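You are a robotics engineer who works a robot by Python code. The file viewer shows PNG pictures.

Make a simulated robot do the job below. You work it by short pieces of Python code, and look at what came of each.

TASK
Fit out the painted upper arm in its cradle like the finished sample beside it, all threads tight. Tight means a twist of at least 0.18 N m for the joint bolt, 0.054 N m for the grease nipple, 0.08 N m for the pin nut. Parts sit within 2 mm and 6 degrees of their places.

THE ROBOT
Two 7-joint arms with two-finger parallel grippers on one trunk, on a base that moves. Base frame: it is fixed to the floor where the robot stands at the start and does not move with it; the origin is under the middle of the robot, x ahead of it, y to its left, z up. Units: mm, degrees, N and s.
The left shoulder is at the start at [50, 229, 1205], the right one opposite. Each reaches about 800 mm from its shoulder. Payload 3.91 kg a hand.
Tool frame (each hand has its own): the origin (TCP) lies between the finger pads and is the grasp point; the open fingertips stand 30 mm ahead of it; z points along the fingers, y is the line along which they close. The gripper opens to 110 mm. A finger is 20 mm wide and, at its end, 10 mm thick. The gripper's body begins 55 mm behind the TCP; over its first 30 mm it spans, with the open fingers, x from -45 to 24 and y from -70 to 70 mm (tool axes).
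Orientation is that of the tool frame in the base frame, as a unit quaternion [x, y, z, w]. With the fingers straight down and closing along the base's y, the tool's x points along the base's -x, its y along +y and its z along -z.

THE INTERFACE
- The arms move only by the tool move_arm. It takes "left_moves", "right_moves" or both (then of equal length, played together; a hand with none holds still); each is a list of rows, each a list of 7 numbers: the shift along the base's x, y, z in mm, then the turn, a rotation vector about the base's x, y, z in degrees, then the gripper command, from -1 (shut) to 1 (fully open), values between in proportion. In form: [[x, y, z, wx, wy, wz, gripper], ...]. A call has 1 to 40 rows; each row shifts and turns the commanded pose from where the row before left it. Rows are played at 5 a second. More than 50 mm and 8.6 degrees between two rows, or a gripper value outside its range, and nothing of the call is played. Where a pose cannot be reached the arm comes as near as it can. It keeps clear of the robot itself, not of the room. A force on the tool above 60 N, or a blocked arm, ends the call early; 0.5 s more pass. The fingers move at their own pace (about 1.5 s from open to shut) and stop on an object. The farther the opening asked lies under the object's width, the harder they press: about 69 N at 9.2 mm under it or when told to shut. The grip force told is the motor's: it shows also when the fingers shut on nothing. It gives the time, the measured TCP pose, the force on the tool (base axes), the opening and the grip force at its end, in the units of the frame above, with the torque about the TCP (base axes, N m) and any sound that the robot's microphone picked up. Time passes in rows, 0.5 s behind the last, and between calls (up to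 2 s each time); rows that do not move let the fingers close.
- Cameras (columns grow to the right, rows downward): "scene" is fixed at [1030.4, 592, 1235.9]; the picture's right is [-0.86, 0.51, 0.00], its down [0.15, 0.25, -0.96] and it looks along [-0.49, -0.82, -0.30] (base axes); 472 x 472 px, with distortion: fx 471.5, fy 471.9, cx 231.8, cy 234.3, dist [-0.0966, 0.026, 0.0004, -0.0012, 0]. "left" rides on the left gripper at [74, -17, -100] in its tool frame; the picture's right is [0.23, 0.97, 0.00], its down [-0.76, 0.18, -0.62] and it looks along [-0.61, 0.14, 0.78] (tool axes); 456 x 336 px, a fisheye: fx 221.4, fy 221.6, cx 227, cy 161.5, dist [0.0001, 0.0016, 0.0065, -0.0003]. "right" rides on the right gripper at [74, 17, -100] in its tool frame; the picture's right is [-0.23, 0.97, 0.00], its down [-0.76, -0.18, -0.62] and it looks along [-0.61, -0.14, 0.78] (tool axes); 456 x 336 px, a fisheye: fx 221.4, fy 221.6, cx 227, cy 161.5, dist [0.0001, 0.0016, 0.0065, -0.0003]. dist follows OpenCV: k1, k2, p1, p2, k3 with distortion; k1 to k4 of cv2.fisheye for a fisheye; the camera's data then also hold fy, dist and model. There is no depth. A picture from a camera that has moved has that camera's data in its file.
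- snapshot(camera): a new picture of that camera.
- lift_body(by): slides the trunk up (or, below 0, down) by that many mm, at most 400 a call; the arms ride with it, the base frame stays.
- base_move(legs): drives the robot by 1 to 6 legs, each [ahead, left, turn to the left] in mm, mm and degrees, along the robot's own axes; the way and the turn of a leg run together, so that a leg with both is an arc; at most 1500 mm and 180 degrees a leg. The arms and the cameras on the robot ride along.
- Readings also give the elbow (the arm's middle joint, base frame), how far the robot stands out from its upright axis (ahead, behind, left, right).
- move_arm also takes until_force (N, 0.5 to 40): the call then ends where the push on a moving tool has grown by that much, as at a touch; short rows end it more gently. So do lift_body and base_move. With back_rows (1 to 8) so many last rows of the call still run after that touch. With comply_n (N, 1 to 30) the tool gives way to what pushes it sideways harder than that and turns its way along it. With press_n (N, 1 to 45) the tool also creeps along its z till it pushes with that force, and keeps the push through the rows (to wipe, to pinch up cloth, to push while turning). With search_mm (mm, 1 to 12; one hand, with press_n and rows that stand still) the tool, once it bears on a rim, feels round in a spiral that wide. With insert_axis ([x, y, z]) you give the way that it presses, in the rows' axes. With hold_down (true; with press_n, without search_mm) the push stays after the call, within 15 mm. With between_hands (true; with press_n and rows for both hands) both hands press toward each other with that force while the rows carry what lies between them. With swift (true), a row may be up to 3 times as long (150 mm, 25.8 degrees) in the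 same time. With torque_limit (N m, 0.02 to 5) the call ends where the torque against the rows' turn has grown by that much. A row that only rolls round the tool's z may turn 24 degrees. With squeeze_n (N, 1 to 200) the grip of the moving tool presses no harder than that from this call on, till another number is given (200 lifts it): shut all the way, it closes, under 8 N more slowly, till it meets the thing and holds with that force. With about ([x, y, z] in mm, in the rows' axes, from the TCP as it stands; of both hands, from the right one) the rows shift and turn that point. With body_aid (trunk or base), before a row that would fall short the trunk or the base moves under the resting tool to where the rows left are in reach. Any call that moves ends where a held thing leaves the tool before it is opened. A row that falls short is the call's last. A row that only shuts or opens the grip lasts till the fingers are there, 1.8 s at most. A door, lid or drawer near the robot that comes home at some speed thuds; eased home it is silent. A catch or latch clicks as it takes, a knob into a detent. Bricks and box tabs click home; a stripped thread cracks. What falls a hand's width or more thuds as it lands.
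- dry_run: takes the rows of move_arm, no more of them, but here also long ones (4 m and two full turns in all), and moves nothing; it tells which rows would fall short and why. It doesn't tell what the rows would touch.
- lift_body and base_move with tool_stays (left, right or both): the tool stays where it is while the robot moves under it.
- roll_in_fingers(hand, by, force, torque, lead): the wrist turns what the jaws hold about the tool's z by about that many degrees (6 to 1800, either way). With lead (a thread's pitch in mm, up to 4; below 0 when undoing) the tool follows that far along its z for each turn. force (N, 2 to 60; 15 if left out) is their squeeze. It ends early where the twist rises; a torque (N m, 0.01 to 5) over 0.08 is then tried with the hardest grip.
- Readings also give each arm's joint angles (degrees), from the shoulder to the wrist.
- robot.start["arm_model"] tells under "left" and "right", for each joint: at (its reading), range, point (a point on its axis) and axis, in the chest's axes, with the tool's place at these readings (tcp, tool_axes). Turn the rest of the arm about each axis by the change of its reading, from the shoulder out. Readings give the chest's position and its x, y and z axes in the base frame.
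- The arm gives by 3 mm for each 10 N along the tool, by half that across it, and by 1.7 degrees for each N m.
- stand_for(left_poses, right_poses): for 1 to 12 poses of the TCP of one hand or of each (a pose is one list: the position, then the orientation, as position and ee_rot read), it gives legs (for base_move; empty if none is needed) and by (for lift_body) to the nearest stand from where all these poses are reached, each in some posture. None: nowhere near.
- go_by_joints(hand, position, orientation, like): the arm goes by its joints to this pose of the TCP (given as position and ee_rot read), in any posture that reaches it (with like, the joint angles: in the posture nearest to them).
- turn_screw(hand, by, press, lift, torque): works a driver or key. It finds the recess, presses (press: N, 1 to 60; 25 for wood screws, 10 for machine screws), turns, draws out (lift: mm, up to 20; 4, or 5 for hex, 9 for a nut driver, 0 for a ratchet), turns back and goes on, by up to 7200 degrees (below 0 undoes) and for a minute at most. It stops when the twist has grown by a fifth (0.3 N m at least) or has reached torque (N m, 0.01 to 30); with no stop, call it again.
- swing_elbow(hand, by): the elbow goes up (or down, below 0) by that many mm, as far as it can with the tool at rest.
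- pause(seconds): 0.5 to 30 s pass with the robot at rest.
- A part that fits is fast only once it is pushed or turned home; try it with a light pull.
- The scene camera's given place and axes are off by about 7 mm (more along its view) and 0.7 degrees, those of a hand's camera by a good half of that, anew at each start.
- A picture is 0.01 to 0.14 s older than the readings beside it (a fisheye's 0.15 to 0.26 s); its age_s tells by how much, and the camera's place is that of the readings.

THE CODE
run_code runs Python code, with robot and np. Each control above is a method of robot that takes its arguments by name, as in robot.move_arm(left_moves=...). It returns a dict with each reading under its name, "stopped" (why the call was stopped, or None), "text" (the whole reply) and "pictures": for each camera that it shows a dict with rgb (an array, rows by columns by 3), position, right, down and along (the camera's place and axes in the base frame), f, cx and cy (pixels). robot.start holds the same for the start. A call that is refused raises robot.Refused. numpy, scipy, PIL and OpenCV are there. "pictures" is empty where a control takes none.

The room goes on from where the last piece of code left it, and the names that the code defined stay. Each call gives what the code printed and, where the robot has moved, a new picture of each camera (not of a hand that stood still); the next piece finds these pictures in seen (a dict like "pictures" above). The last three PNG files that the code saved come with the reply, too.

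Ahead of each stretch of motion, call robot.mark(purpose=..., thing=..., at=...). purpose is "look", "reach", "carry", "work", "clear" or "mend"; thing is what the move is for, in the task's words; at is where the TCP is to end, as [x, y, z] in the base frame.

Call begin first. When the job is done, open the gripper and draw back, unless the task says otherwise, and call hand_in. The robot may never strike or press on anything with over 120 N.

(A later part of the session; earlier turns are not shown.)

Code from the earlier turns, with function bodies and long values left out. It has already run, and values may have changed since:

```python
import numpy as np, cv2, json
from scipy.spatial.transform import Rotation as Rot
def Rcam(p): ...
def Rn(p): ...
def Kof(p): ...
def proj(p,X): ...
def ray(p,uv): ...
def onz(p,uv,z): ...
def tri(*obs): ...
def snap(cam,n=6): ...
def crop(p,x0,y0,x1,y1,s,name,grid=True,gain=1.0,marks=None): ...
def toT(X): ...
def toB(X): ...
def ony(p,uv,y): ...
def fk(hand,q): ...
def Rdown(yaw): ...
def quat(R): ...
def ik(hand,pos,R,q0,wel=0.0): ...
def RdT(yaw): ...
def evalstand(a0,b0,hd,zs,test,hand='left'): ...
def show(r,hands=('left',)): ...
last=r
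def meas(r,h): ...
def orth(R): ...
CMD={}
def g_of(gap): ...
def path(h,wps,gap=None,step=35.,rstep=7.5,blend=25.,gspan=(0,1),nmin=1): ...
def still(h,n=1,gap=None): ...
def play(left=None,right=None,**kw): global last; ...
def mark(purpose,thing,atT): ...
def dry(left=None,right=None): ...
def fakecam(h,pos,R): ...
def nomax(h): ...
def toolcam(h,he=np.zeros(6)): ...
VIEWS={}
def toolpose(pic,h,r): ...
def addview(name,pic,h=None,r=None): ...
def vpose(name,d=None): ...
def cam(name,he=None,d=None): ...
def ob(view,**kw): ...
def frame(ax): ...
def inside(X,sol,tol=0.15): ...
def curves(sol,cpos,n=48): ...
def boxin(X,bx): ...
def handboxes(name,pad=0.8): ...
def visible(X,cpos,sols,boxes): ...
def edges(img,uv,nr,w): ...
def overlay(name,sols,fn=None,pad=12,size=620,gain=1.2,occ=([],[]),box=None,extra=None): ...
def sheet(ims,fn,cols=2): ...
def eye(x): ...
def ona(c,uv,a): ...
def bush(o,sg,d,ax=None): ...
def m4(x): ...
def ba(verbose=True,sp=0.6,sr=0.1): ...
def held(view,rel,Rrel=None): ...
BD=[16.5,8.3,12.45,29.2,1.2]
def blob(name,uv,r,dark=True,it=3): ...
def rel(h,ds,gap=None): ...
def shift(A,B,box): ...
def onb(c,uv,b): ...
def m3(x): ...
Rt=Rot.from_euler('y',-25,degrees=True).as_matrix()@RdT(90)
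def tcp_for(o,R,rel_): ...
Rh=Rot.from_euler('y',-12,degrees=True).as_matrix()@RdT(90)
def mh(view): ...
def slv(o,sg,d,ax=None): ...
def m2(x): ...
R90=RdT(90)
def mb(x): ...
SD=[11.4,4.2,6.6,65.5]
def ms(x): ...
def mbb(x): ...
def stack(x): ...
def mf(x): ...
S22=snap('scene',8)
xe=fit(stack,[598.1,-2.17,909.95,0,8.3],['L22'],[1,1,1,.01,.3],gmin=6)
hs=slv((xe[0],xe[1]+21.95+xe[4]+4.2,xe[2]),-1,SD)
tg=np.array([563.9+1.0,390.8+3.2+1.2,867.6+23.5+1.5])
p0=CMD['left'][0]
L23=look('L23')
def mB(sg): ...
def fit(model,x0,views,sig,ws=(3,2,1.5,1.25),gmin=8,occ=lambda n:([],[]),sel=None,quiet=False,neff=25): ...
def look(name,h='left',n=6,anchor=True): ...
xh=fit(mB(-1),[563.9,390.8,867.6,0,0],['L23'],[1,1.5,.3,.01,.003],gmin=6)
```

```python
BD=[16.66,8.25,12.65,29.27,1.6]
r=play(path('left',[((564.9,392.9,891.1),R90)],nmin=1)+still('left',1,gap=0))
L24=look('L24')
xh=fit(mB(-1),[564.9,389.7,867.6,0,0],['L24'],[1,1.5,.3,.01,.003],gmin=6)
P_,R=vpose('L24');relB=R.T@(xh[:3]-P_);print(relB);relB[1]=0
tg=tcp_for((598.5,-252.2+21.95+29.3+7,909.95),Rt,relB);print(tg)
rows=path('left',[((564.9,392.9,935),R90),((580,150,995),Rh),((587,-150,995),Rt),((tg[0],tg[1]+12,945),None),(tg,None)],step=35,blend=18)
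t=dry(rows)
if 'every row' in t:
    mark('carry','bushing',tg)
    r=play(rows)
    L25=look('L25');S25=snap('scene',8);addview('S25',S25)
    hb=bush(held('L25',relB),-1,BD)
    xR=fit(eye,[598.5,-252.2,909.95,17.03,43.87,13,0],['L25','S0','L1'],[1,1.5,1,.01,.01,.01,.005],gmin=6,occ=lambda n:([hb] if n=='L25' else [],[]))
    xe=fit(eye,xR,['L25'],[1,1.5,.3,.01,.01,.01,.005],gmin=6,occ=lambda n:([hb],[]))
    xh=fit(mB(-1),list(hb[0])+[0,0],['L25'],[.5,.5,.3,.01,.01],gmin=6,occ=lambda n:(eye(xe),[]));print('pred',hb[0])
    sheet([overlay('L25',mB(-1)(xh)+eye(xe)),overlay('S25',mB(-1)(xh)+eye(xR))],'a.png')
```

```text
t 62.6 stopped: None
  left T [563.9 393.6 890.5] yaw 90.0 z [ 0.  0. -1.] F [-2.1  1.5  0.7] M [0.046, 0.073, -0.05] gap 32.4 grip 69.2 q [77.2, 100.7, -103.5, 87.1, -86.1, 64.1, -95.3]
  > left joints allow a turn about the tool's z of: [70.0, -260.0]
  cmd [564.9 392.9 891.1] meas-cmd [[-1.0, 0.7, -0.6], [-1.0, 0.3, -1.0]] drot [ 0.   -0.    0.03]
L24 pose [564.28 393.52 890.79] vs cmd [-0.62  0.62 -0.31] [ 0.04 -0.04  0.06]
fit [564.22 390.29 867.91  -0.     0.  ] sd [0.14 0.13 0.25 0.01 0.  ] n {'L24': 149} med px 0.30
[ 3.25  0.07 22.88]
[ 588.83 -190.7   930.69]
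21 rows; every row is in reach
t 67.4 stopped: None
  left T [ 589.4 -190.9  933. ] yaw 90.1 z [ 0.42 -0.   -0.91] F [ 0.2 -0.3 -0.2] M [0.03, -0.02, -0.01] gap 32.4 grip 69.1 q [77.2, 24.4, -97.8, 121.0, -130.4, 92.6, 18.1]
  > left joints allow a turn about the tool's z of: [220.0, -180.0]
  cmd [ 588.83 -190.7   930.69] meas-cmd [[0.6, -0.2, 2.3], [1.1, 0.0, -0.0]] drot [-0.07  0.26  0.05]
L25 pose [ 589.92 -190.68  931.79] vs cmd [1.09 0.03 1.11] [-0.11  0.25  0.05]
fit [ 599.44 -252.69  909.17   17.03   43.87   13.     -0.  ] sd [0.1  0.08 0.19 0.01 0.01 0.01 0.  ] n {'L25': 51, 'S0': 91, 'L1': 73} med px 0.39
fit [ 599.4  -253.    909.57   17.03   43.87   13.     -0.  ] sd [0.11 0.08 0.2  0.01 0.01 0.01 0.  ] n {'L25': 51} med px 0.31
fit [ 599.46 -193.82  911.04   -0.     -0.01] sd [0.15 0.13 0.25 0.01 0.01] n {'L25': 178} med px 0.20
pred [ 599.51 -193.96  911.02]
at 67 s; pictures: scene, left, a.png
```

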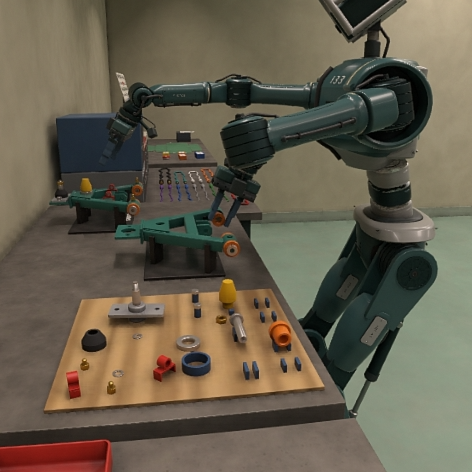

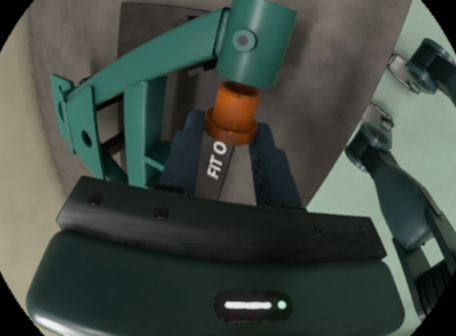

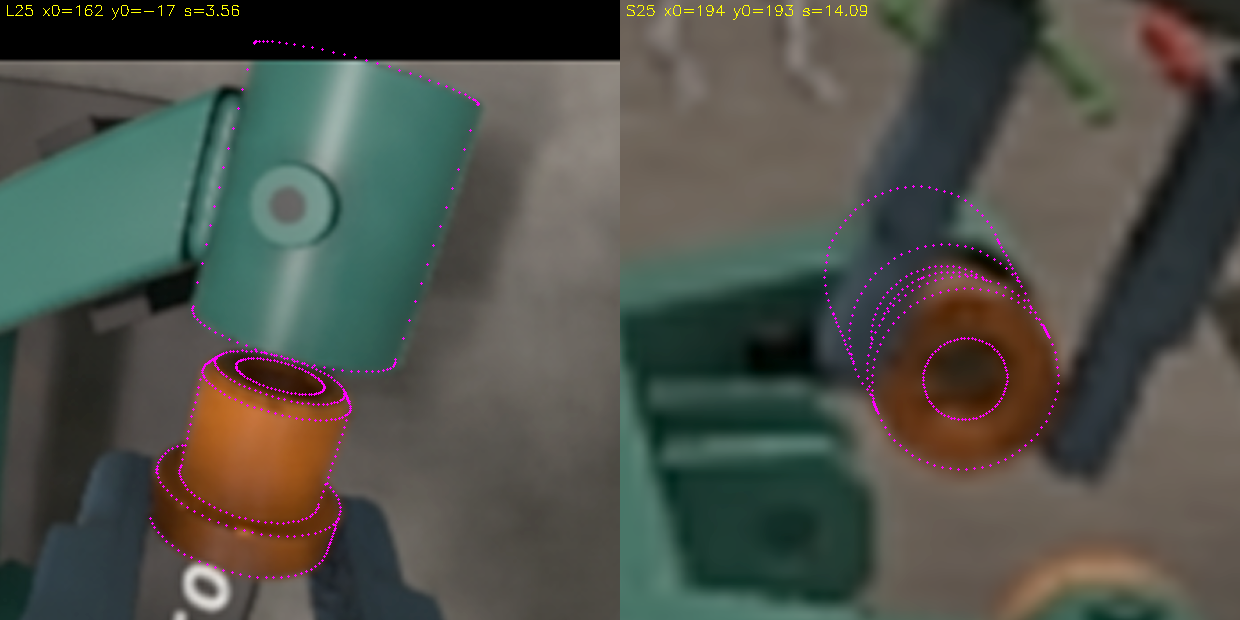

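```python
u=blob('L25',(242.5,40.2),5);print(u);ob('L25',nipR=tuple(u[0]))
mark('work','bushing',(589.5,-219.6,930.8))
r=play(rel('left',[(-.4,-3.5,-1.0),(0,-3,0)]+[(0,-3.5,0)]*6),until_force=10)
if not r['stopped']:
    r=play(rel('left',[(0,-2,0)]*5))
L26=look('L26',anchor=False)
crop(L26,180,30,300,160,6,'a.png',gain=1.3)
```

```text
(array([242.32,  40.22]), np.float64(5.13), 0.04)
t 69.4 stopped: None
  left T [ 587.8 -217.4  930.7] yaw 90.1 z [ 0.42 -0.   -0.91] F [-2.2  1.9  2.5] M [0.009, 0.004, 0.01] gap 32.4 grip 69.0 q [76.8, 19.2, -97.3, 116.6, -129.9, 93.3, 18.6]
  > left joints allow a turn about the tool's z of: [220.0, -180.0]
  cmd [ 589.52 -218.18  930.79] meas-cmd [[-1.7, 0.8, -0.1], [0.1, 0.9, -1.6]] drot [0.04 0.01 0.01]
t 70.6 stopped: None
  left T [ 588.5 -220.9  931.3] yaw 90.9 z [ 0.42  0.02 -0.91] F [-6.5 21.8  6.2] M [0.2, 0.039, 0.23] gap 32.4 grip 69.2 q [76.8, 17.6, -97.1, 115.2, -129.2, 94.5, 19.0]
  > left joints allow a turn about the tool's z of: [210.0, -180.0]
  > heard: snap
  cmd [ 589.52 -228.18  930.79] meas-cmd [[-1.0, 7.3, 0.5], [-1.3, 7.6, 0.3]] drot [0.7  0.02 0.83]
L26 pose [ 588.79 -220.32  930.76] vs cmd [-0.73  7.86 -0.03] [0.79 0.02 0.81]
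at 71 s; pictures: scene, left, a.png
```

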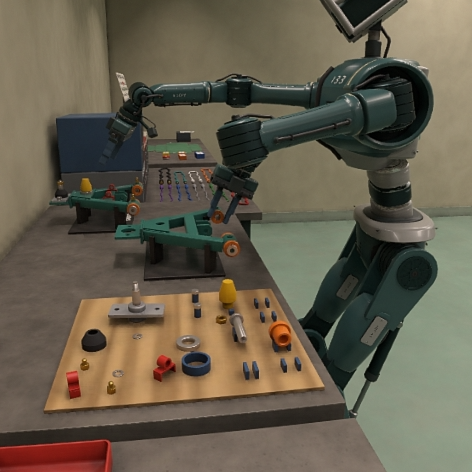

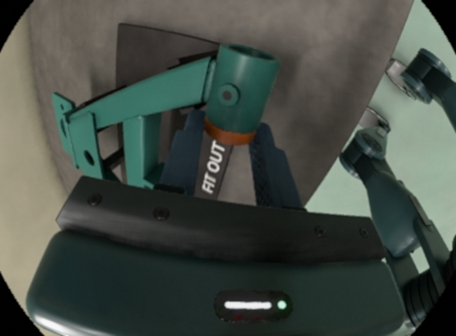

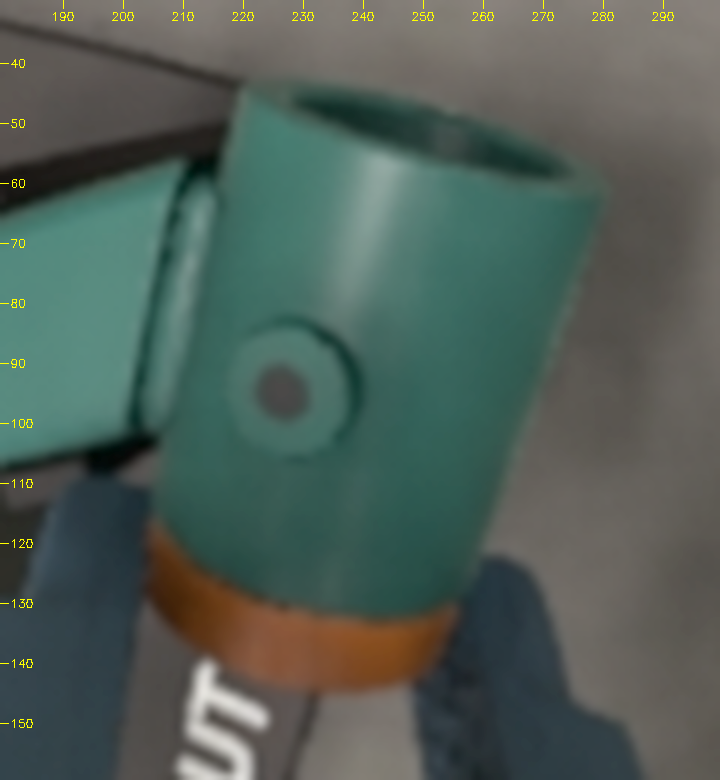

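```python
r=play(rel('left',[(0,4,0),(0,4,0),(0,2.8,0)]))
if toT(r['left_wrist_force'])[1]<-3:
    mark('clear','bushing',(575,-205,965))
    r=play(still('left',1,gap=42))
    look('L27')
    p0=CMD['left'][0]
    tg=np.array([564.2+.3,298.6-3.2+1.0,867.6+23.5+1.2])
    mark('reach','bushing',tg)
    r=play(path('left',[(p0+[-7,7,15],Rt),(p0+[-12,45,58],Rt),((575,120,985),R90),((tg[0],tg[1],945),None),(tg,None)],gap=46,gspan=(.3,.6),blend=15))
    L28=look('L28')
    xh=fit(mB(1),[564.2,298.6,867.6,0,0],['L28'],[1,1.5,.3,.01,.003],gmin=6)
    overlay('L28',mB(1)(xh),'a.png',size=600,pad=25)
```

```text
t 71.4 stopped: None
  left T [ 588.4 -220.5  931.2] yaw 90.5 z [ 0.42  0.   -0.91] F [-2.8 -1.1  4.8] M [0.042, 0.082, 0.27] gap 32.4 grip 69.2 q [76.8, 18.8, -97.1, 116.4, -129.8, 93.6, 18.9]
  > left joints allow a turn about the tool's z of: [220.0, -180.0]
  cmd [ 589.52 -217.38  930.79] meas-cmd [[-1.1, -3.1, 0.4], [-0.2, -3.6, -0.3]] drot [-0.02 -0.14  0.42]
at 71 s; pictures: scene
```

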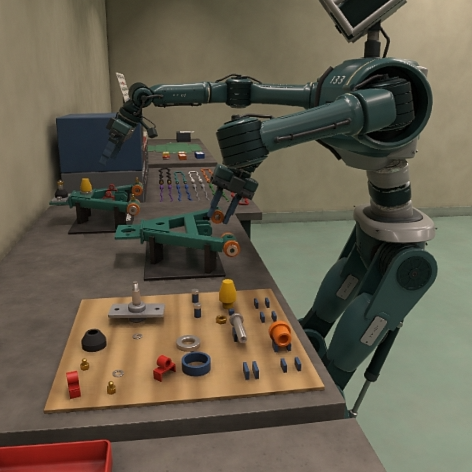

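```python
r=play(rel('left',[(0,2.5,0)]))
if toT(r['left_wrist_force'])[1]<-3:
    mark('clear','bushing',(575,-205,965))
    r=play(still('left',1,gap=42))
    look('L27')
    p0=CMD['left'][0]
    tg=np.array([564.2+.3,298.6-3.2+1.0,867.6+23.5+1.2])
    mark('reach','bushing',tg)
    r=play(path('left',[(p0+[-7,7,15],Rt),(p0+[-12,45,58],Rt),((575,120,985),R90),((tg[0],tg[1],945),None),(tg,None)],gap=46,gspan=(.3,.6),blend=15))
    L28=look('L28')
    xh=fit(mB(1),[564.2,298.6,867.6,0,0],['L28'],[1,1.5,.3,.01,.003],gmin=6)
    overlay('L28',mB(1)(xh),'a.png',size=600,pad=25)
```

```text
t 71.9 stopped: None
  left T [ 588.9 -219.5  930.3] yaw 90.1 z [ 0.42 -0.01 -0.91] F [-0.6 -6.   4.3] M [-0.019, 0.1, 0.14] gap 32.4 grip 69.2 q [76.7, 19.2, -97.1, 116.7, -130.0, 93.2, 18.9]
  > left joints allow a turn about the tool's z of: [220.0, -180.0]
  cmd [ 589.52 -214.88  930.79] meas-cmd [[-0.6, -4.6, -0.5], [-0.1, -5.3, -0.9]] drot [-0.29 -0.03  0.03]
t 73.6 stopped: None
  left T [ 587.9 -219.4  930.6] yaw 90.2 z [ 0.42  0.   -0.91] F [ 0.1 -0.1 -0.6] M [0.02, 0.03, -0.03] gap 42.6 grip 0.1 q [76.8, 18.9, -97.3, 116.8, -129.9, 93.7, 18.9]
  > left joints allow a turn about the tool's z of: [210.0, -180.0]
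  cmd [ 589.52 -214.88  930.79] meas-cmd [[-1.6, -4.6, -0.2], [-1.6, -4.4, -1.0]] drot [ 0.05 -0.13  0.11]
L27 pose [ 587.99 -218.87  930.43] vs cmd [-1.53 -3.99 -0.36] [ 0.15 -0.14  0.02]
t 77.7 stopped: None
  left T [564.8 299.1 892.6] yaw 90.0 z [ 0.  0. -1.] F [0.  0.2 0.2] M [-0.022, 0.002, 0.03] gap 46.5 grip 0.0 q [70.3, 101.0, -96.0, 105.6, -93.4, 64.6, -75.4]
  > left joints allow a turn about the tool's z of: [90.0, -240.0]
  cmd [564.5 296.4 892.3] meas-cmd [[0.3, 2.7, 0.3], [1.0, 3.4, 1.0]] drot [-0.   -0.    0.03]
L28 pose [564.76 299.99 892.61] vs cmd [0.26 3.59 0.31] [0.01 0.03 0.06]
fit [564.28 298.09 867.3   -0.    -0.  ] sd [0.11 0.2  0.25 0.01 0.  ] n {'L28': 188} med px 0.23
at 78 s; pictures: scene, left, a.png
```

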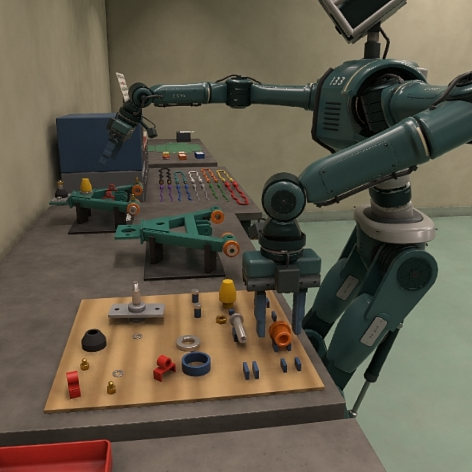

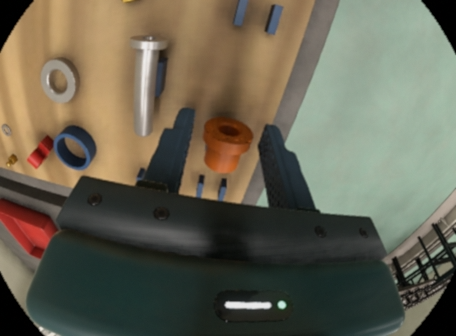

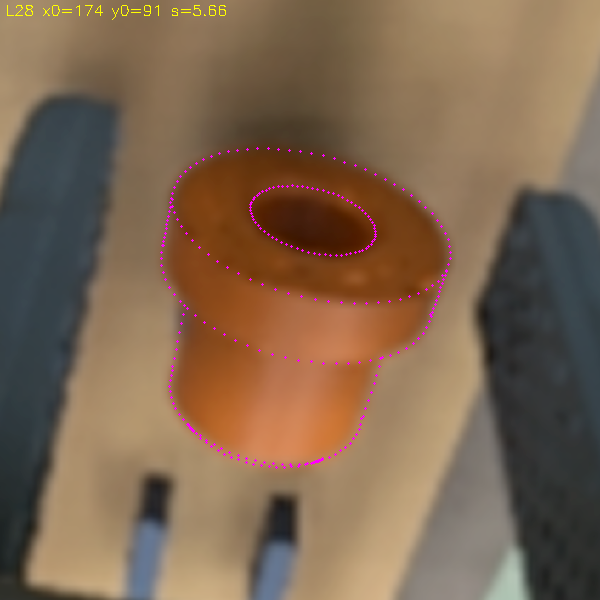

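```python
r=play(rel('left',[(-.4,-5.1,-2.6)])+still('left',1,gap=0))
L29=look('L29')
xh=fit(mB(1),[564.3,298.2,867.5,0,0],['L29'],[1,1.5,.3,.01,.003],gmin=6)
P_,R=vpose('L29');relB=R.T@(xh[:3]-P_);print(relB);relB[1]=0
tg=tcp_for((599.0,-252.9-21.95-29.3-8,909.7),R90,relB);print(tg)
rows=path('left',[((564.3,295,935),R90),((580,120,995),None),((598,-325,995),None),((tg[0],tg[1]-12,945),None),(tg,None)],step=35,blend=18)
t=dry(rows)
if 'every row' in t:
    mark('carry','bushing',tg)
    r=play(rows)
    L30=look('L30');S30=snap('scene',8);addview('S30',S30)
    hb=bush(held('L30',relB),1,BD);b4=bush((599,-252.9+30.2,909.7),-1,BD)
    xe=fit(eye,[599,-252.9,909.7,17.1,43.9,13,0],['L30'],[1.5,1.5,.3,.01,.01,.01,.005],gmin=6,occ=lambda n:([hb,b4],[]))
    xh=fit(mB(1),list(hb[0])+[0,0],['L30'],[.5,.5,.3,.01,.01],gmin=6,occ=lambda n:(eye(xe),[]));print('pred',hb[0])
    sheet([overlay('L30',mB(1)(xh)+eye(xe)),overlay('S30',mB(1)(xh)+eye(xe))],'a.png')
```

```text
t 78.8 stopped: None
  left T [563.1 294.8 890.7] yaw 90.0 z [-0.  0. -1.] F [ 0.9 -0.3 -0.4] M [0.028, 0.011, -0.02] gap 32.8 grip 69.0 q [70.0, 100.7, -96.1, 106.2, -93.9, 64.2, -74.4]
  > left joints allow a turn about the tool's z of: [90.0, -240.0]
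  cmd [564.36 294.89 890.01] meas-cmd [[-1.2, -0.1, 0.7], [1.2, 0.4, 1.0]] drot [0.06 0.1  0.03]
L29 pose [564.2  295.25 890.95] vs cmd [-0.16  0.36  0.94] [0.01 0.   0.04]
fit [564.08 299.8  867.79   0.     0.  ] sd [0.14 0.24 0.26 0.01 0.  ] n {'L29': 148} med px 0.22
[-4.55  0.12 23.17]
[ 599.   -316.7   932.87]
23 rows; every row is in reach
t 83.8 stopped: None
  left T [ 597.3 -317.3  931.2] yaw 90.0 z [ 0.  0. -1.] F [-0.1  0.3  0.2] M [-0.004, 0.009, 0.01] gap 32.8 grip 69.2 q [79.8, 2.7, -92.3, 84.1, -100.0, 86.2, 1.3]
  > left joints allow a turn about the tool's z of: [170.0, -180.0]
  cmd [ 599.   -316.7   932.87] meas-cmd [[-1.7, -0.6, -1.7], [1.0, 0.1, -0.1]] drot [-0.   -0.    0.03]
L30 pose [ 598.57 -316.79  931.92] vs cmd [-0.43 -0.1  -0.94] [-0.05 -0.09 -0.01]
fit [ 598.48 -251.63  909.79   17.1    43.9    13.      0.  ] sd [0.16 0.37 0.28 0.01 0.01 0.01 0.  ] n {'L30': 17} med px 0.22
fit [ 598.67 -312.06  908.9    -0.      0.02] sd [0.13 0.22 0.25 0.01 0.01] n {'L30': 157} med px 0.26
pred [ 598.6  -312.27  908.75]
at 84 s; pictures: scene, left, a.png
```

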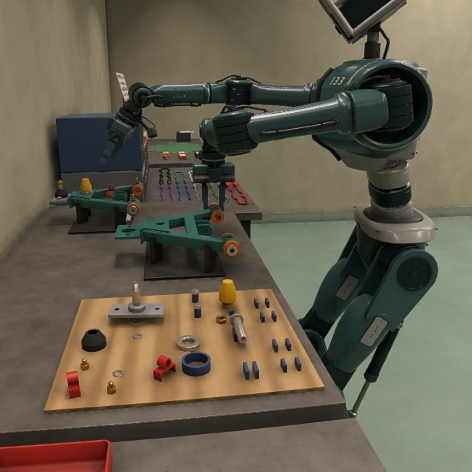

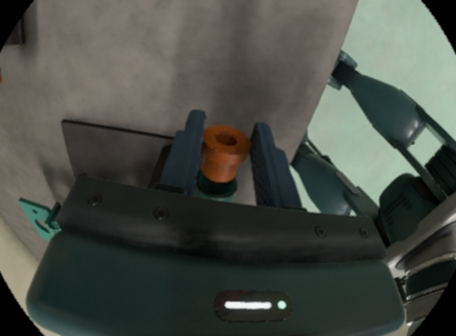

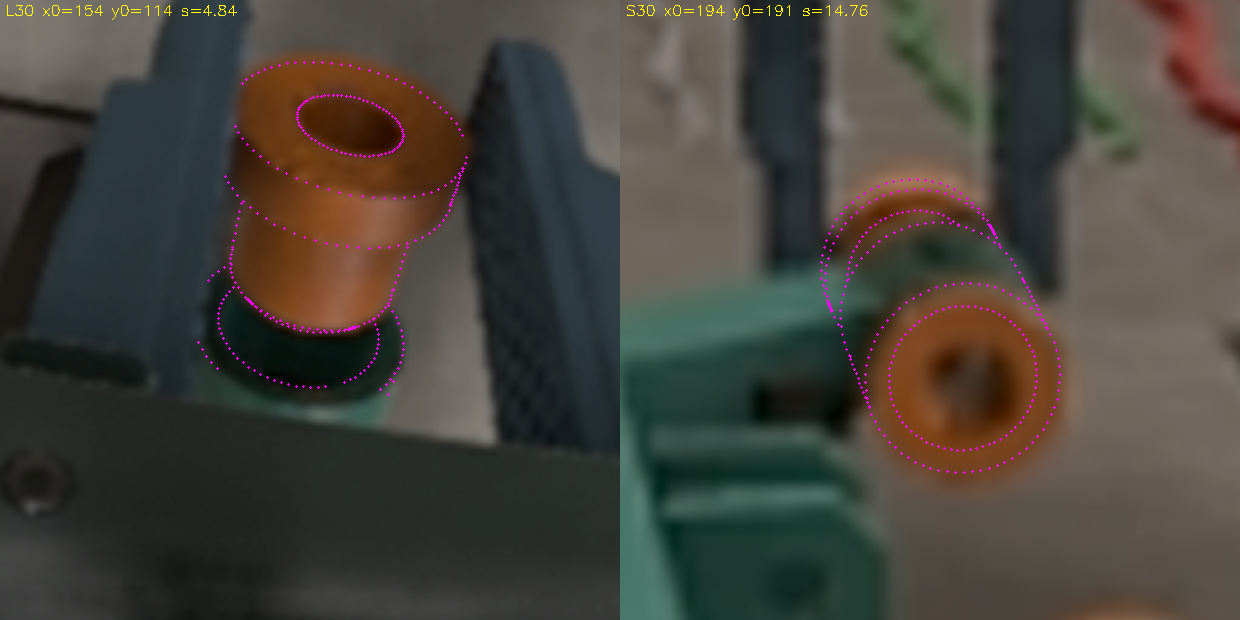

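```python
mark('work','bushing',(598.5,-286,932.2))
r=play(rel('left',[(-.1,4,.3),(0,3.5,0)]+[(0,3.6,0)]*6),until_force=10)
if not r['stopped']:
    r=play(rel('left',[(0,2,0)]*5))
    L31=look('L31',anchor=False)
    crop(L31,160,95,290,210,6,'a.png',gain=1.4)
    if 'snap' in r['text']:
        r=play(rel('left',[(0,-4,0),(0,-4,0),(0,-3,0),(0,-1.5,0)]))
```

```text
t 85.9 stopped: None
  left T [ 599.  -288.6  932.6] yaw 90.0 z [-0. -0. -1.] F [-0.9 -1.7  0.4] M [-0.058, 0.063, 0.05] gap 32.8 grip 69.0 q [79.9, 8.0, -92.3, 89.9, -99.9, 86.2, 1.8]
  > left joints allow a turn about the tool's z of: [170.0, -180.0]
  cmd [ 598.47 -287.69  932.22] meas-cmd [[0.6, -0.9, 0.4], [1.9, -0.9, 1.6]] drot [-0.1   0.06  0.03]
t 87.2 stopped: None
  left T [ 598.1 -286.2  933.4] yaw 89.8 z [-0.   -0.02 -1.  ] F [  0.3 -23.1  -3.2] M [-0.342, 0.044, 0.03] gap 32.8 grip 68.9 q [79.7, 9.6, -92.2, 91.8, -100.3, 85.2, 2.0]
  > left joints allow a turn about the tool's z of: [170.0, -180.0]
  > heard: snap
  cmd [ 598.47 -277.69  932.22] meas-cmd [[-0.4, -8.5, 1.2], [-1.0, -9.8, 0.4]] drot [-1.24  0.   -0.23]
L31 pose [ 598.46 -286.85  932.84] vs cmd [-0.   -9.16  0.62] [-1.19  0.06 -0.21]
t 88.2 stopped: None
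  left T [ 598.4 -287.6  931.4] yaw 90.0 z [-0.  0. -1.] F [-3.1  4.7  3.7] M [-0.03, 0.02, -0.04] gap 32.8 grip 69.0 q [79.8, 8.1, -92.4, 89.9, -100.0, 86.2, 1.8]
  > left joints allow a turn about the tool's z of: [170.0, -180.0]
  cmd [ 598.47 -290.19  932.22] meas-cmd [[-0.0, 2.6, -0.8], [0.5, 1.9, 0.8]] drot [0.06 0.1  0.03]
at 88 s; pictures: scene, left, a.png
```

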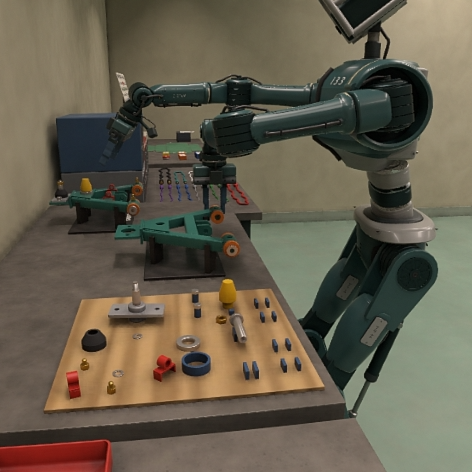

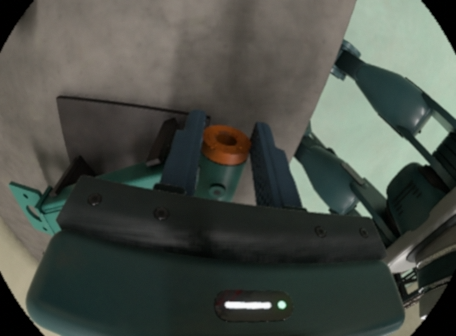

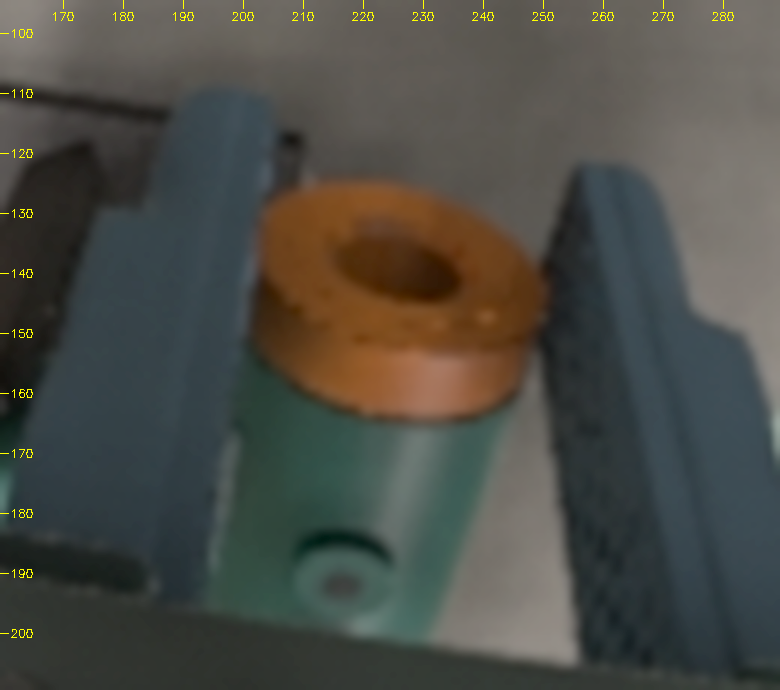

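```python
mark('clear','bushing',(598,-296,970))
r=play(still('left',1,gap=44))
look('L32',anchor=False)
p0=CMD['left'][0]
tg=np.array([623.2+.5,247.7+4.2-1.2-10+.3,864.7+24.5+.5])
mark('reach','sleeve',tg)
r=play(path('left',[(p0+[0,-5,30],R90),(p0+[0,30,62],None),((618,200,975),None),((tg[0],tg[1],940),None),(tg,None)],gap=34,gspan=(.3,.6),blend=15))
L33=look('L33')
def mS(sg): return lambda x:[slv(x[:3],sg,SD,ax=np.array([x[3],sg,x[4]]))]
xh=fit(mS(1),[623.2,247.7,864.7,0,0],['L33'],[1,1.5,.3,.01,.003],gmin=5)
overlay('L33',mS(1)(xh),'a.png',size=800,pad=15)
```

```text
t 89.2 stopped: None
  left T [ 598.8 -289.1  931.7] yaw 90.0 z [-0.  0. -1.] F [0.3 0.6 0.2] M [-0.013, 0.005, -0.01] gap 44.5 grip 0.0 q [79.9, 8.0, -92.4, 90.0, -100.0, 86.3, 2.0]
  > left joints allow a turn about the tool's z of: [170.0, -180.0]
  cmd [ 598.47 -290.19  932.22] meas-cmd [[0.3, 1.1, -0.5], [1.1, 1.5, 1.1]] drot [0.06 0.1  0.03]
L32 pose [ 599.3  -288.6   932.58] vs cmd [0.83 1.59 0.35] [0.02 0.04 0.09]
t 93.6 stopped: None
  left T [624.3 243.1 889. ] yaw 89.9 z [ 0.  0. -1.] F [ 0.2 -0.3 -0.3] M [-0.008, 0.019, 0.02] gap 33.5 grip 0.0 q [67.7, 88.3, -89.6, 102.1, -95.5, 68.6, -65.9]
  > left joints allow a turn about the tool's z of: [100.0, -230.0]
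  cmd [623.7 241.  889.7] meas-cmd [[0.6, 2.1, -0.7], [1.7, 0.7, 0.6]] drot [ 0.1  -0.06 -0.13]
L33 pose [625.29 242.88 889.15] vs cmd [ 1.59  1.88 -0.55] [-0.01 -0.12 -0.1 ]
fit [625.01 245.45 864.49   0.     0.  ] sd [0.11 0.22 0.29 0.01 0.  ] n {'L33': 122} med px 0.34
at 94 s; pictures: scene, left, a.png
```

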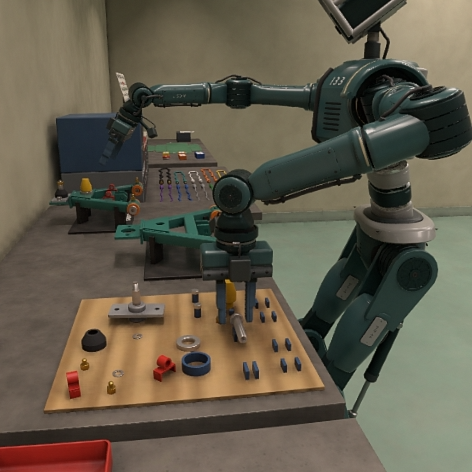

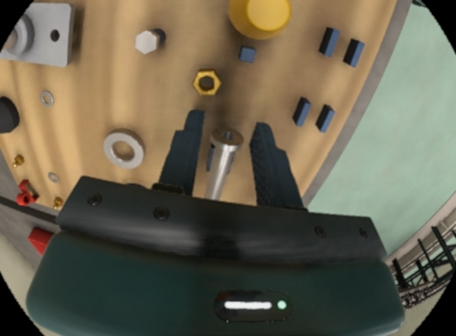

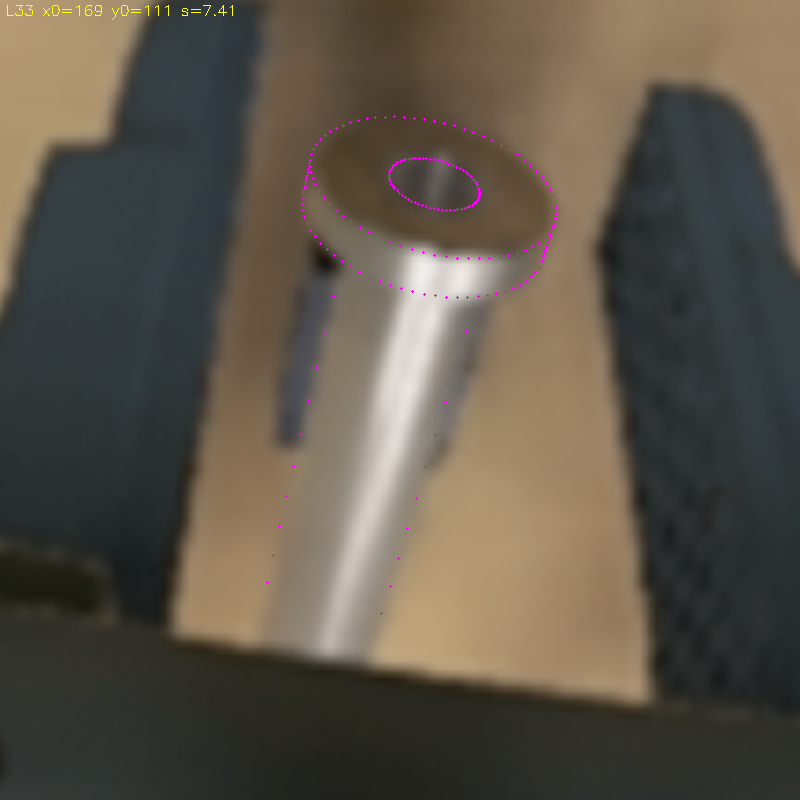

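```python
r=play(rel('left',[(-.3,-4.1,-1.5)])+still('left',1,gap=0))
L34=look('L34')
xh=fit(mS(1),[624.8,245.5,864.6,0,0],['L34'],[1,1.5,.3,.015,.003],gmin=5)
P_,R=vpose('L34');relS=R.T@(xh[:3]-P_);print(relS)
overlay('L34',mS(1)(xh),'a.png',size=800,pad=15)
```

```text
t 94.6 stopped: None
  left T [624.3 238.5 887.1] yaw 89.9 z [ 0.  0. -1.] F [-0.8  1.   0.7] M [0.022, -0.002, -0.02] gap 0.0 grip 52.7 q [67.5, 87.9, -89.6, 102.5, -95.9, 68.5, -65.1]
  > left joints allow a turn about the tool's z of: [100.0, -230.0]
  cmd [624.99 238.78 887.65] meas-cmd [[-0.7, -0.3, -0.6], [0.6, -1.5, 1.0]] drot [ 0.1  -0.06 -0.13]
L34 pose [625.11 238.25 888.03] vs cmd [ 0.11 -0.52  0.38] [ 0.01 -0.1  -0.16]
numpy/_core/fromnumeric.py:3860: RuntimeWarning: Mean of empty slice.
  return _methods._mean(a, axis=axis, dtype=dtype,
numpy/_core/_methods.py:144: RuntimeWarning: invalid value encountered in scalar divide
  ret = ret.dtype.type(ret / rcount)
fit [624.8 245.5 864.6   0.    0. ] sd [1.   1.5  0.3  0.02 0.  ] n {'L34': 0} med px nan
[-7.24  0.37 23.43]
at 95 s; pictures: scene, left, a.png
```

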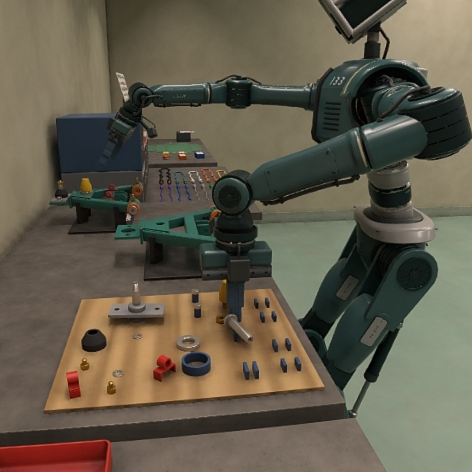

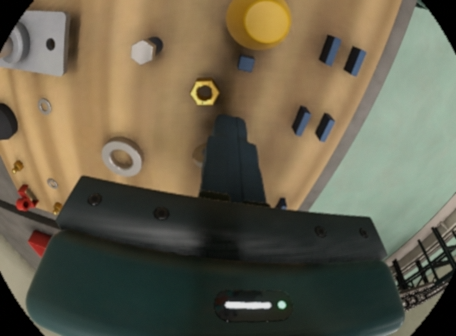

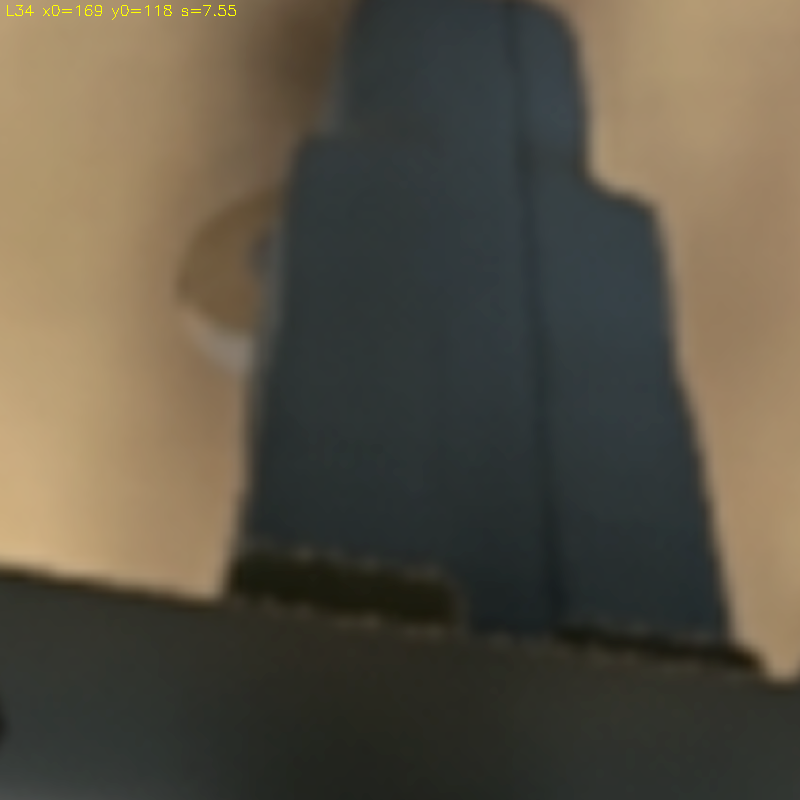

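```python
S34=snap('scene',12);addview('S34',S34)
crop(S34,205,295,275,360,14,'a.png',gain=1.3)
crop(L34,170,100,300,215,8,'b.png',gain=1.4)
print(last['text'])
```

```text
time_s: 94.6
left_position: [668.1, -15.1, 887.1]
left_ee_rot: [-0.557, 0.831, 0.0, 0.001]
left_wrist_force: [-0.4, 1.2, 0.7]
left_ft_torque: [0.02, -0.01, -0.02]
left_finger_gap: 0.0
left_finger_force: 52.7
left_joint angles: [67.5, 87.9, -89.6, 102.5, -95.9, 68.5, -65.1]
left_elbow: [464.0, 174.3, 1190.1]
right_position: [631.5, -789.5, 1045.4]
right_ee_rot: [0.252, 0.932, -0.068, 0.249]
right_wrist_force: [-0.1, 0.2, -1.3]
right_ft_torque: [-0.02, 0.01, 0.0]
right_finger_gap: 110.1
right_finger_force: 0.0
right_joint angles: [92.9, 17.9, -95.3, 42.8, -98.0, 61.8, -153.3]
right_elbow: [250.5, -683.7, 1211.5]
left joints allow a turn about the tool's z of: [100.0, -230.0]
trunk travel left (down, up): [-421.0, 82.0]
robot x, y, heading: [116.9, -245.3, -31.8]
stands out: [752.0, 295.0, 592.0, 367.0]
chest position: [115.8, -242.3, 1201.6]
chest axes: [[0.8521, -0.5234, 0.0], [0.5234, 0.8521, 0.0], [0.0, 0.0, 1.0]]
at 95 s; pictures: a.png, b.png
```

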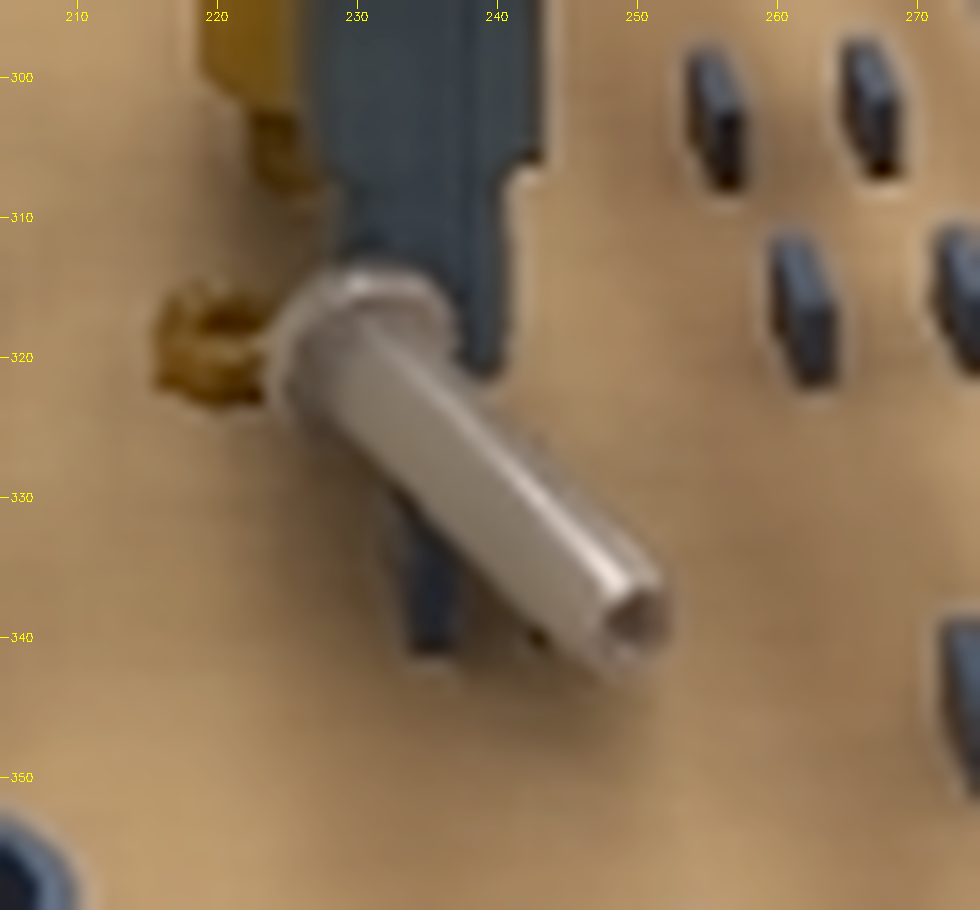

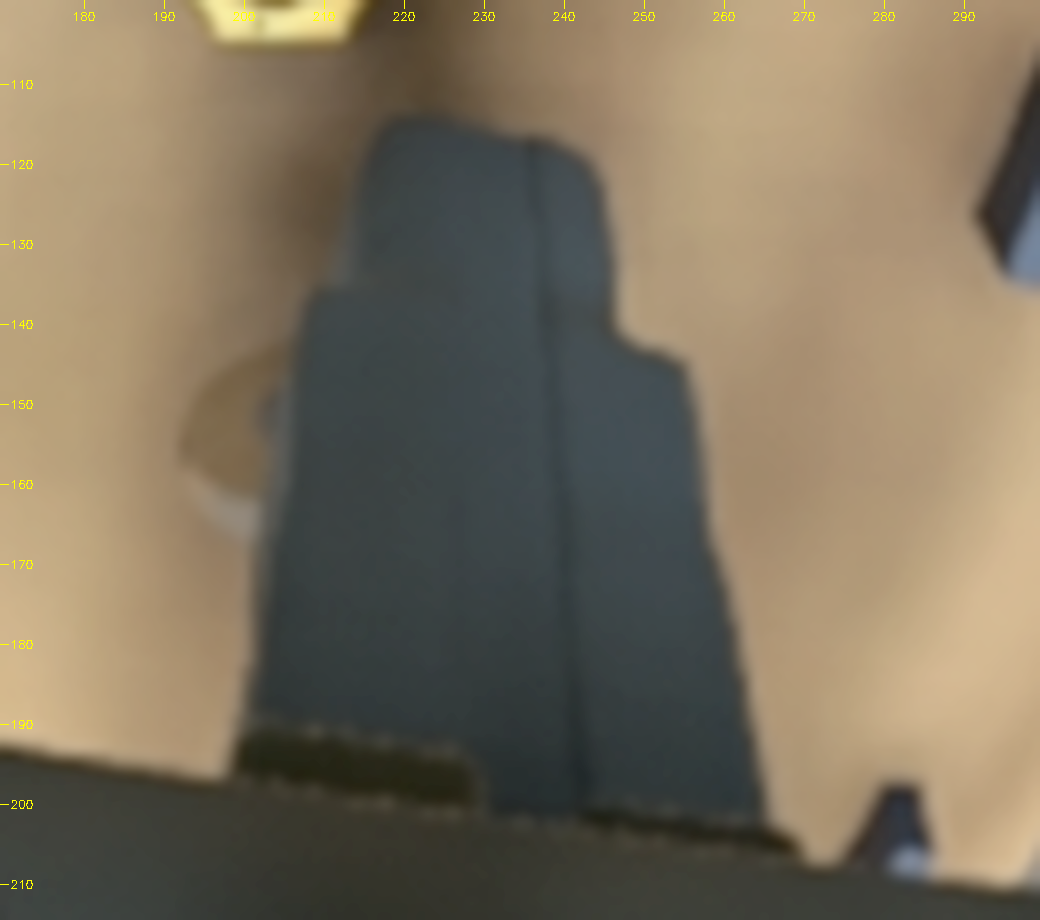

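```python
def axyp(yaw,pit):
    y,p=np.radians([yaw,pit]);return np.array([-np.sin(y)*np.cos(p),np.cos(y)*np.cos(p),np.sin(p)])
def mF(x): return [slv(x[:3],1,SD,ax=axyp(x[3],x[4]))]
f0=tri((cam('S34'),np.array([230.2,319.0])),(cam('L34'),np.array([208,151.5])));print(f0)
for z in (864,867,870): print(onz(cam('S34'),(249.7,338.5),z))
xF=fit(mF,list(f0[0])+[22,0],['S34','L34'],[2,2,2,6,4],gmin=5)
print('nose',xF[:3]+axyp(*xF[3:])*65.5,'finger front',vpose('L34')[0][1]+10)
crop(L28,120,25,200,145,8,'b.png',gain=1.3)
sheet([overlay('S34',mF(xF)),overlay('L34',mF(xF))],'a.png')
for uv in [(133,102),(139,104),(142,68),(146,70),(151,106),(157,108),(159,70),(165,72)]: print(uv,onz(cam('L23'),uv,860).round(1))
crop(L23,120,55,180,120,12,'c.png',gain=1.5)
```

```text
(array([634.3, 253.4, 868.3]), [[-0.6, 0.1], [1.5, 0.5]])
[611.73 312.25 864.  ]
[612.71 317.36 867.  ]
[613.68 322.46 870.  ]
fit [634.96 251.68 867.51  24.37  -1.29] sd [0.11 0.2  0.21 0.52 0.52] n {'S34': 110, 'L34': 16} med px 0.36
nose [607.94 311.33 866.03] finger front 248.25416844641754
(133, 102) [633.2 388.4 860. ]
(139, 104) [628.7 389.3 860. ]
(142, 68) [627.5 362.8 860. ]
(146, 70) [624.7 363.8 860. ]
(151, 106) [619.8 389.4 860. ]
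(157, 108) [615.4 390.2 860. ]
(159, 70) [616.1 362.6 860. ]
(165, 72) [612.1 363.3 860. ]
at 95 s; pictures: b.png, a.png, c.png
```

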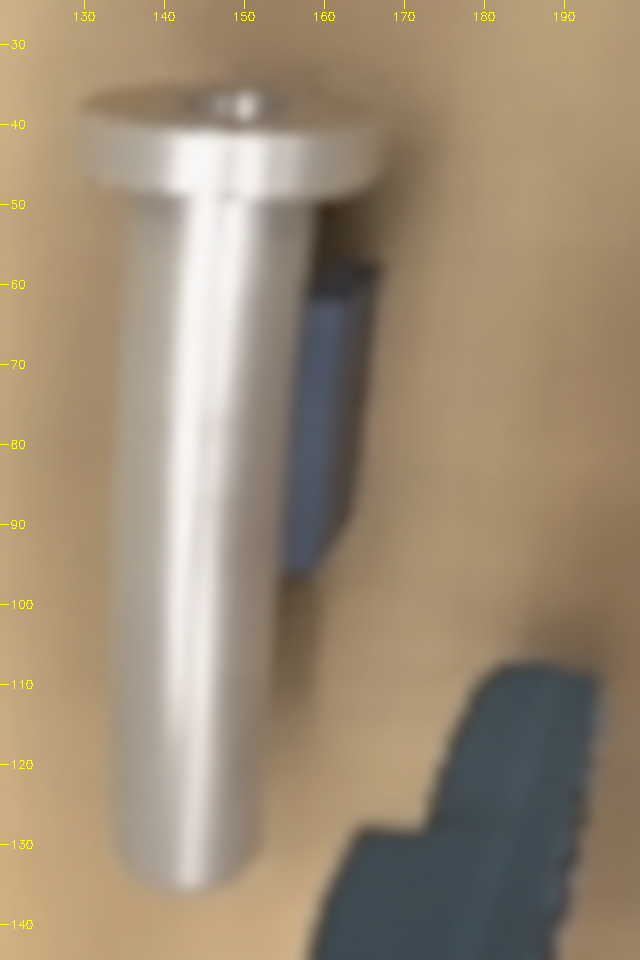

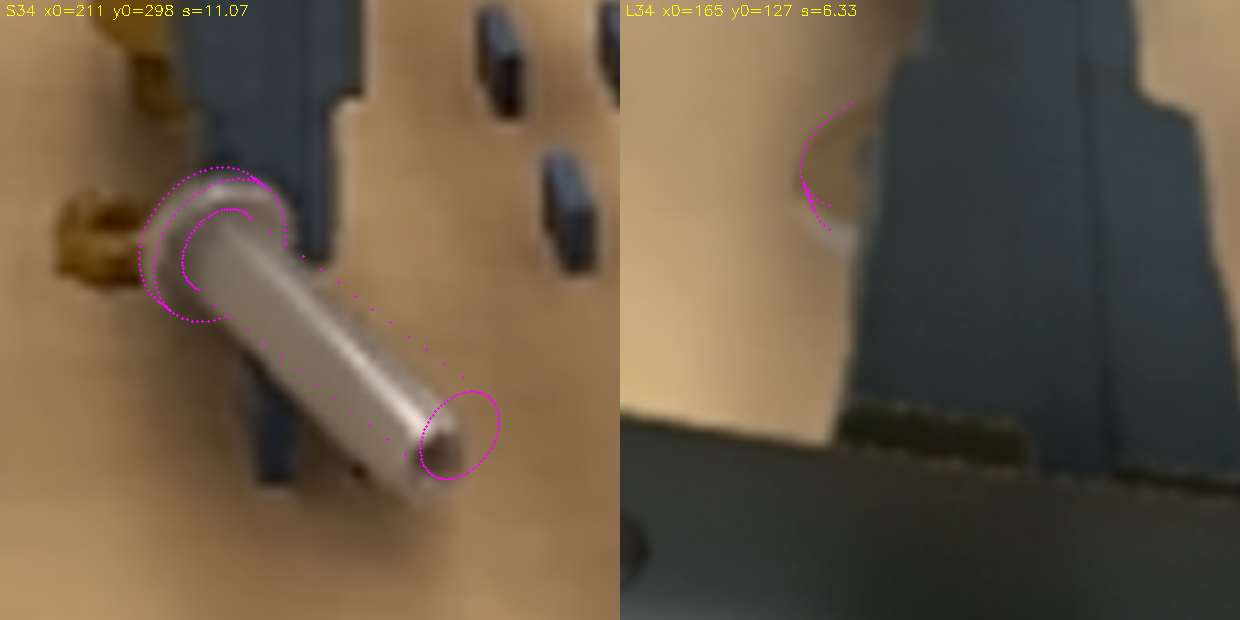

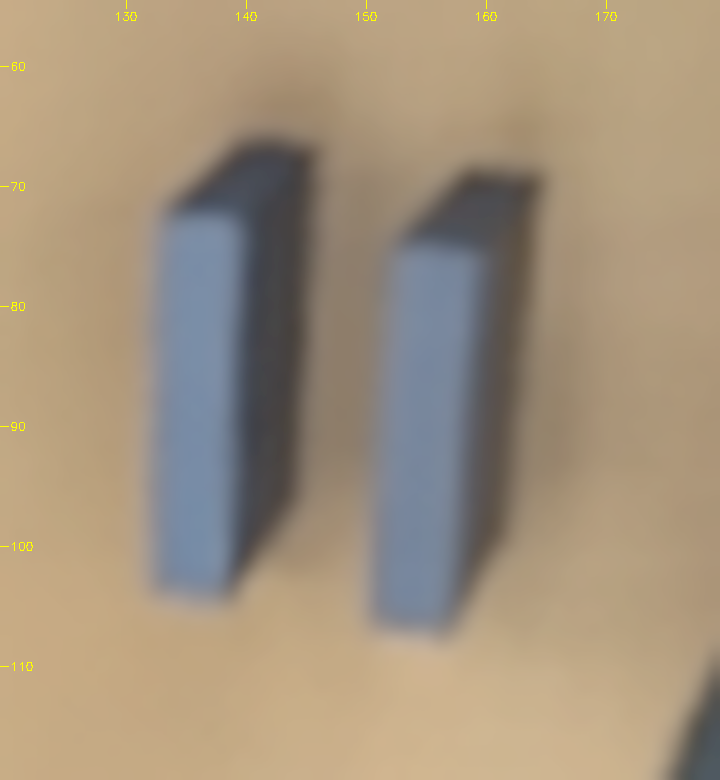

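```python
c=np.array([635,251.7,867.5])+axyp(20,-1.5)*17
mark('mend','sleeve',(c[0],c[1],922))
r=play(path('left',[((625.1,233,900),R90),((626,240,922),RdT(97)),((c[0],c[1],924),RdT(110))],gap=28,gspan=(.3,.7),step=18,blend=6))
L35=look('L35');S35=snap('scene',10);addview('S35',S35)
xF=fit(mF,[635,251.7,867.5,20,-1.5],['S35','L35'],[2,2,1.5,3,2],gmin=5,occ=lambda n:([],handboxes('L35') if n=='S35' else []))
sheet([overlay('S35',mF(xF)),overlay('L35',mF(xF))],'a.png')
```

```text
t 95.9 stopped: None
  left T [628.9 265.8 925.5] yaw 109.9 z [ 0.01  0.   -1.  ] F [ 0.6 -0.2 -0.7] M [-0.004, 0.009, -0.01] gap 27.9 grip 0.0 q [69.5, 91.0, -85.5, 100.2, -92.6, 74.0, -51.1]
  > left joints allow a turn about the tool's z of: [120.0, -220.0]
  cmd [629.19 267.67 924.  ] meas-cmd [[-0.3, -1.8, 1.5], [0.5, -1.2, 1.4]] drot [ 0.12 -0.3  -0.07]
L35 pose [629.48 266.51 925.21] vs cmd [ 0.3  -1.16  1.21] [ 0.06 -0.21 -0.09]
fit [636.45 250.95 868.17  17.99  -0.04] sd [0.13 0.11 0.21 0.34 0.34] n {'S35': 117, 'L35': 84} med px 0.32
at 96 s; pictures: scene, left, a.png
```

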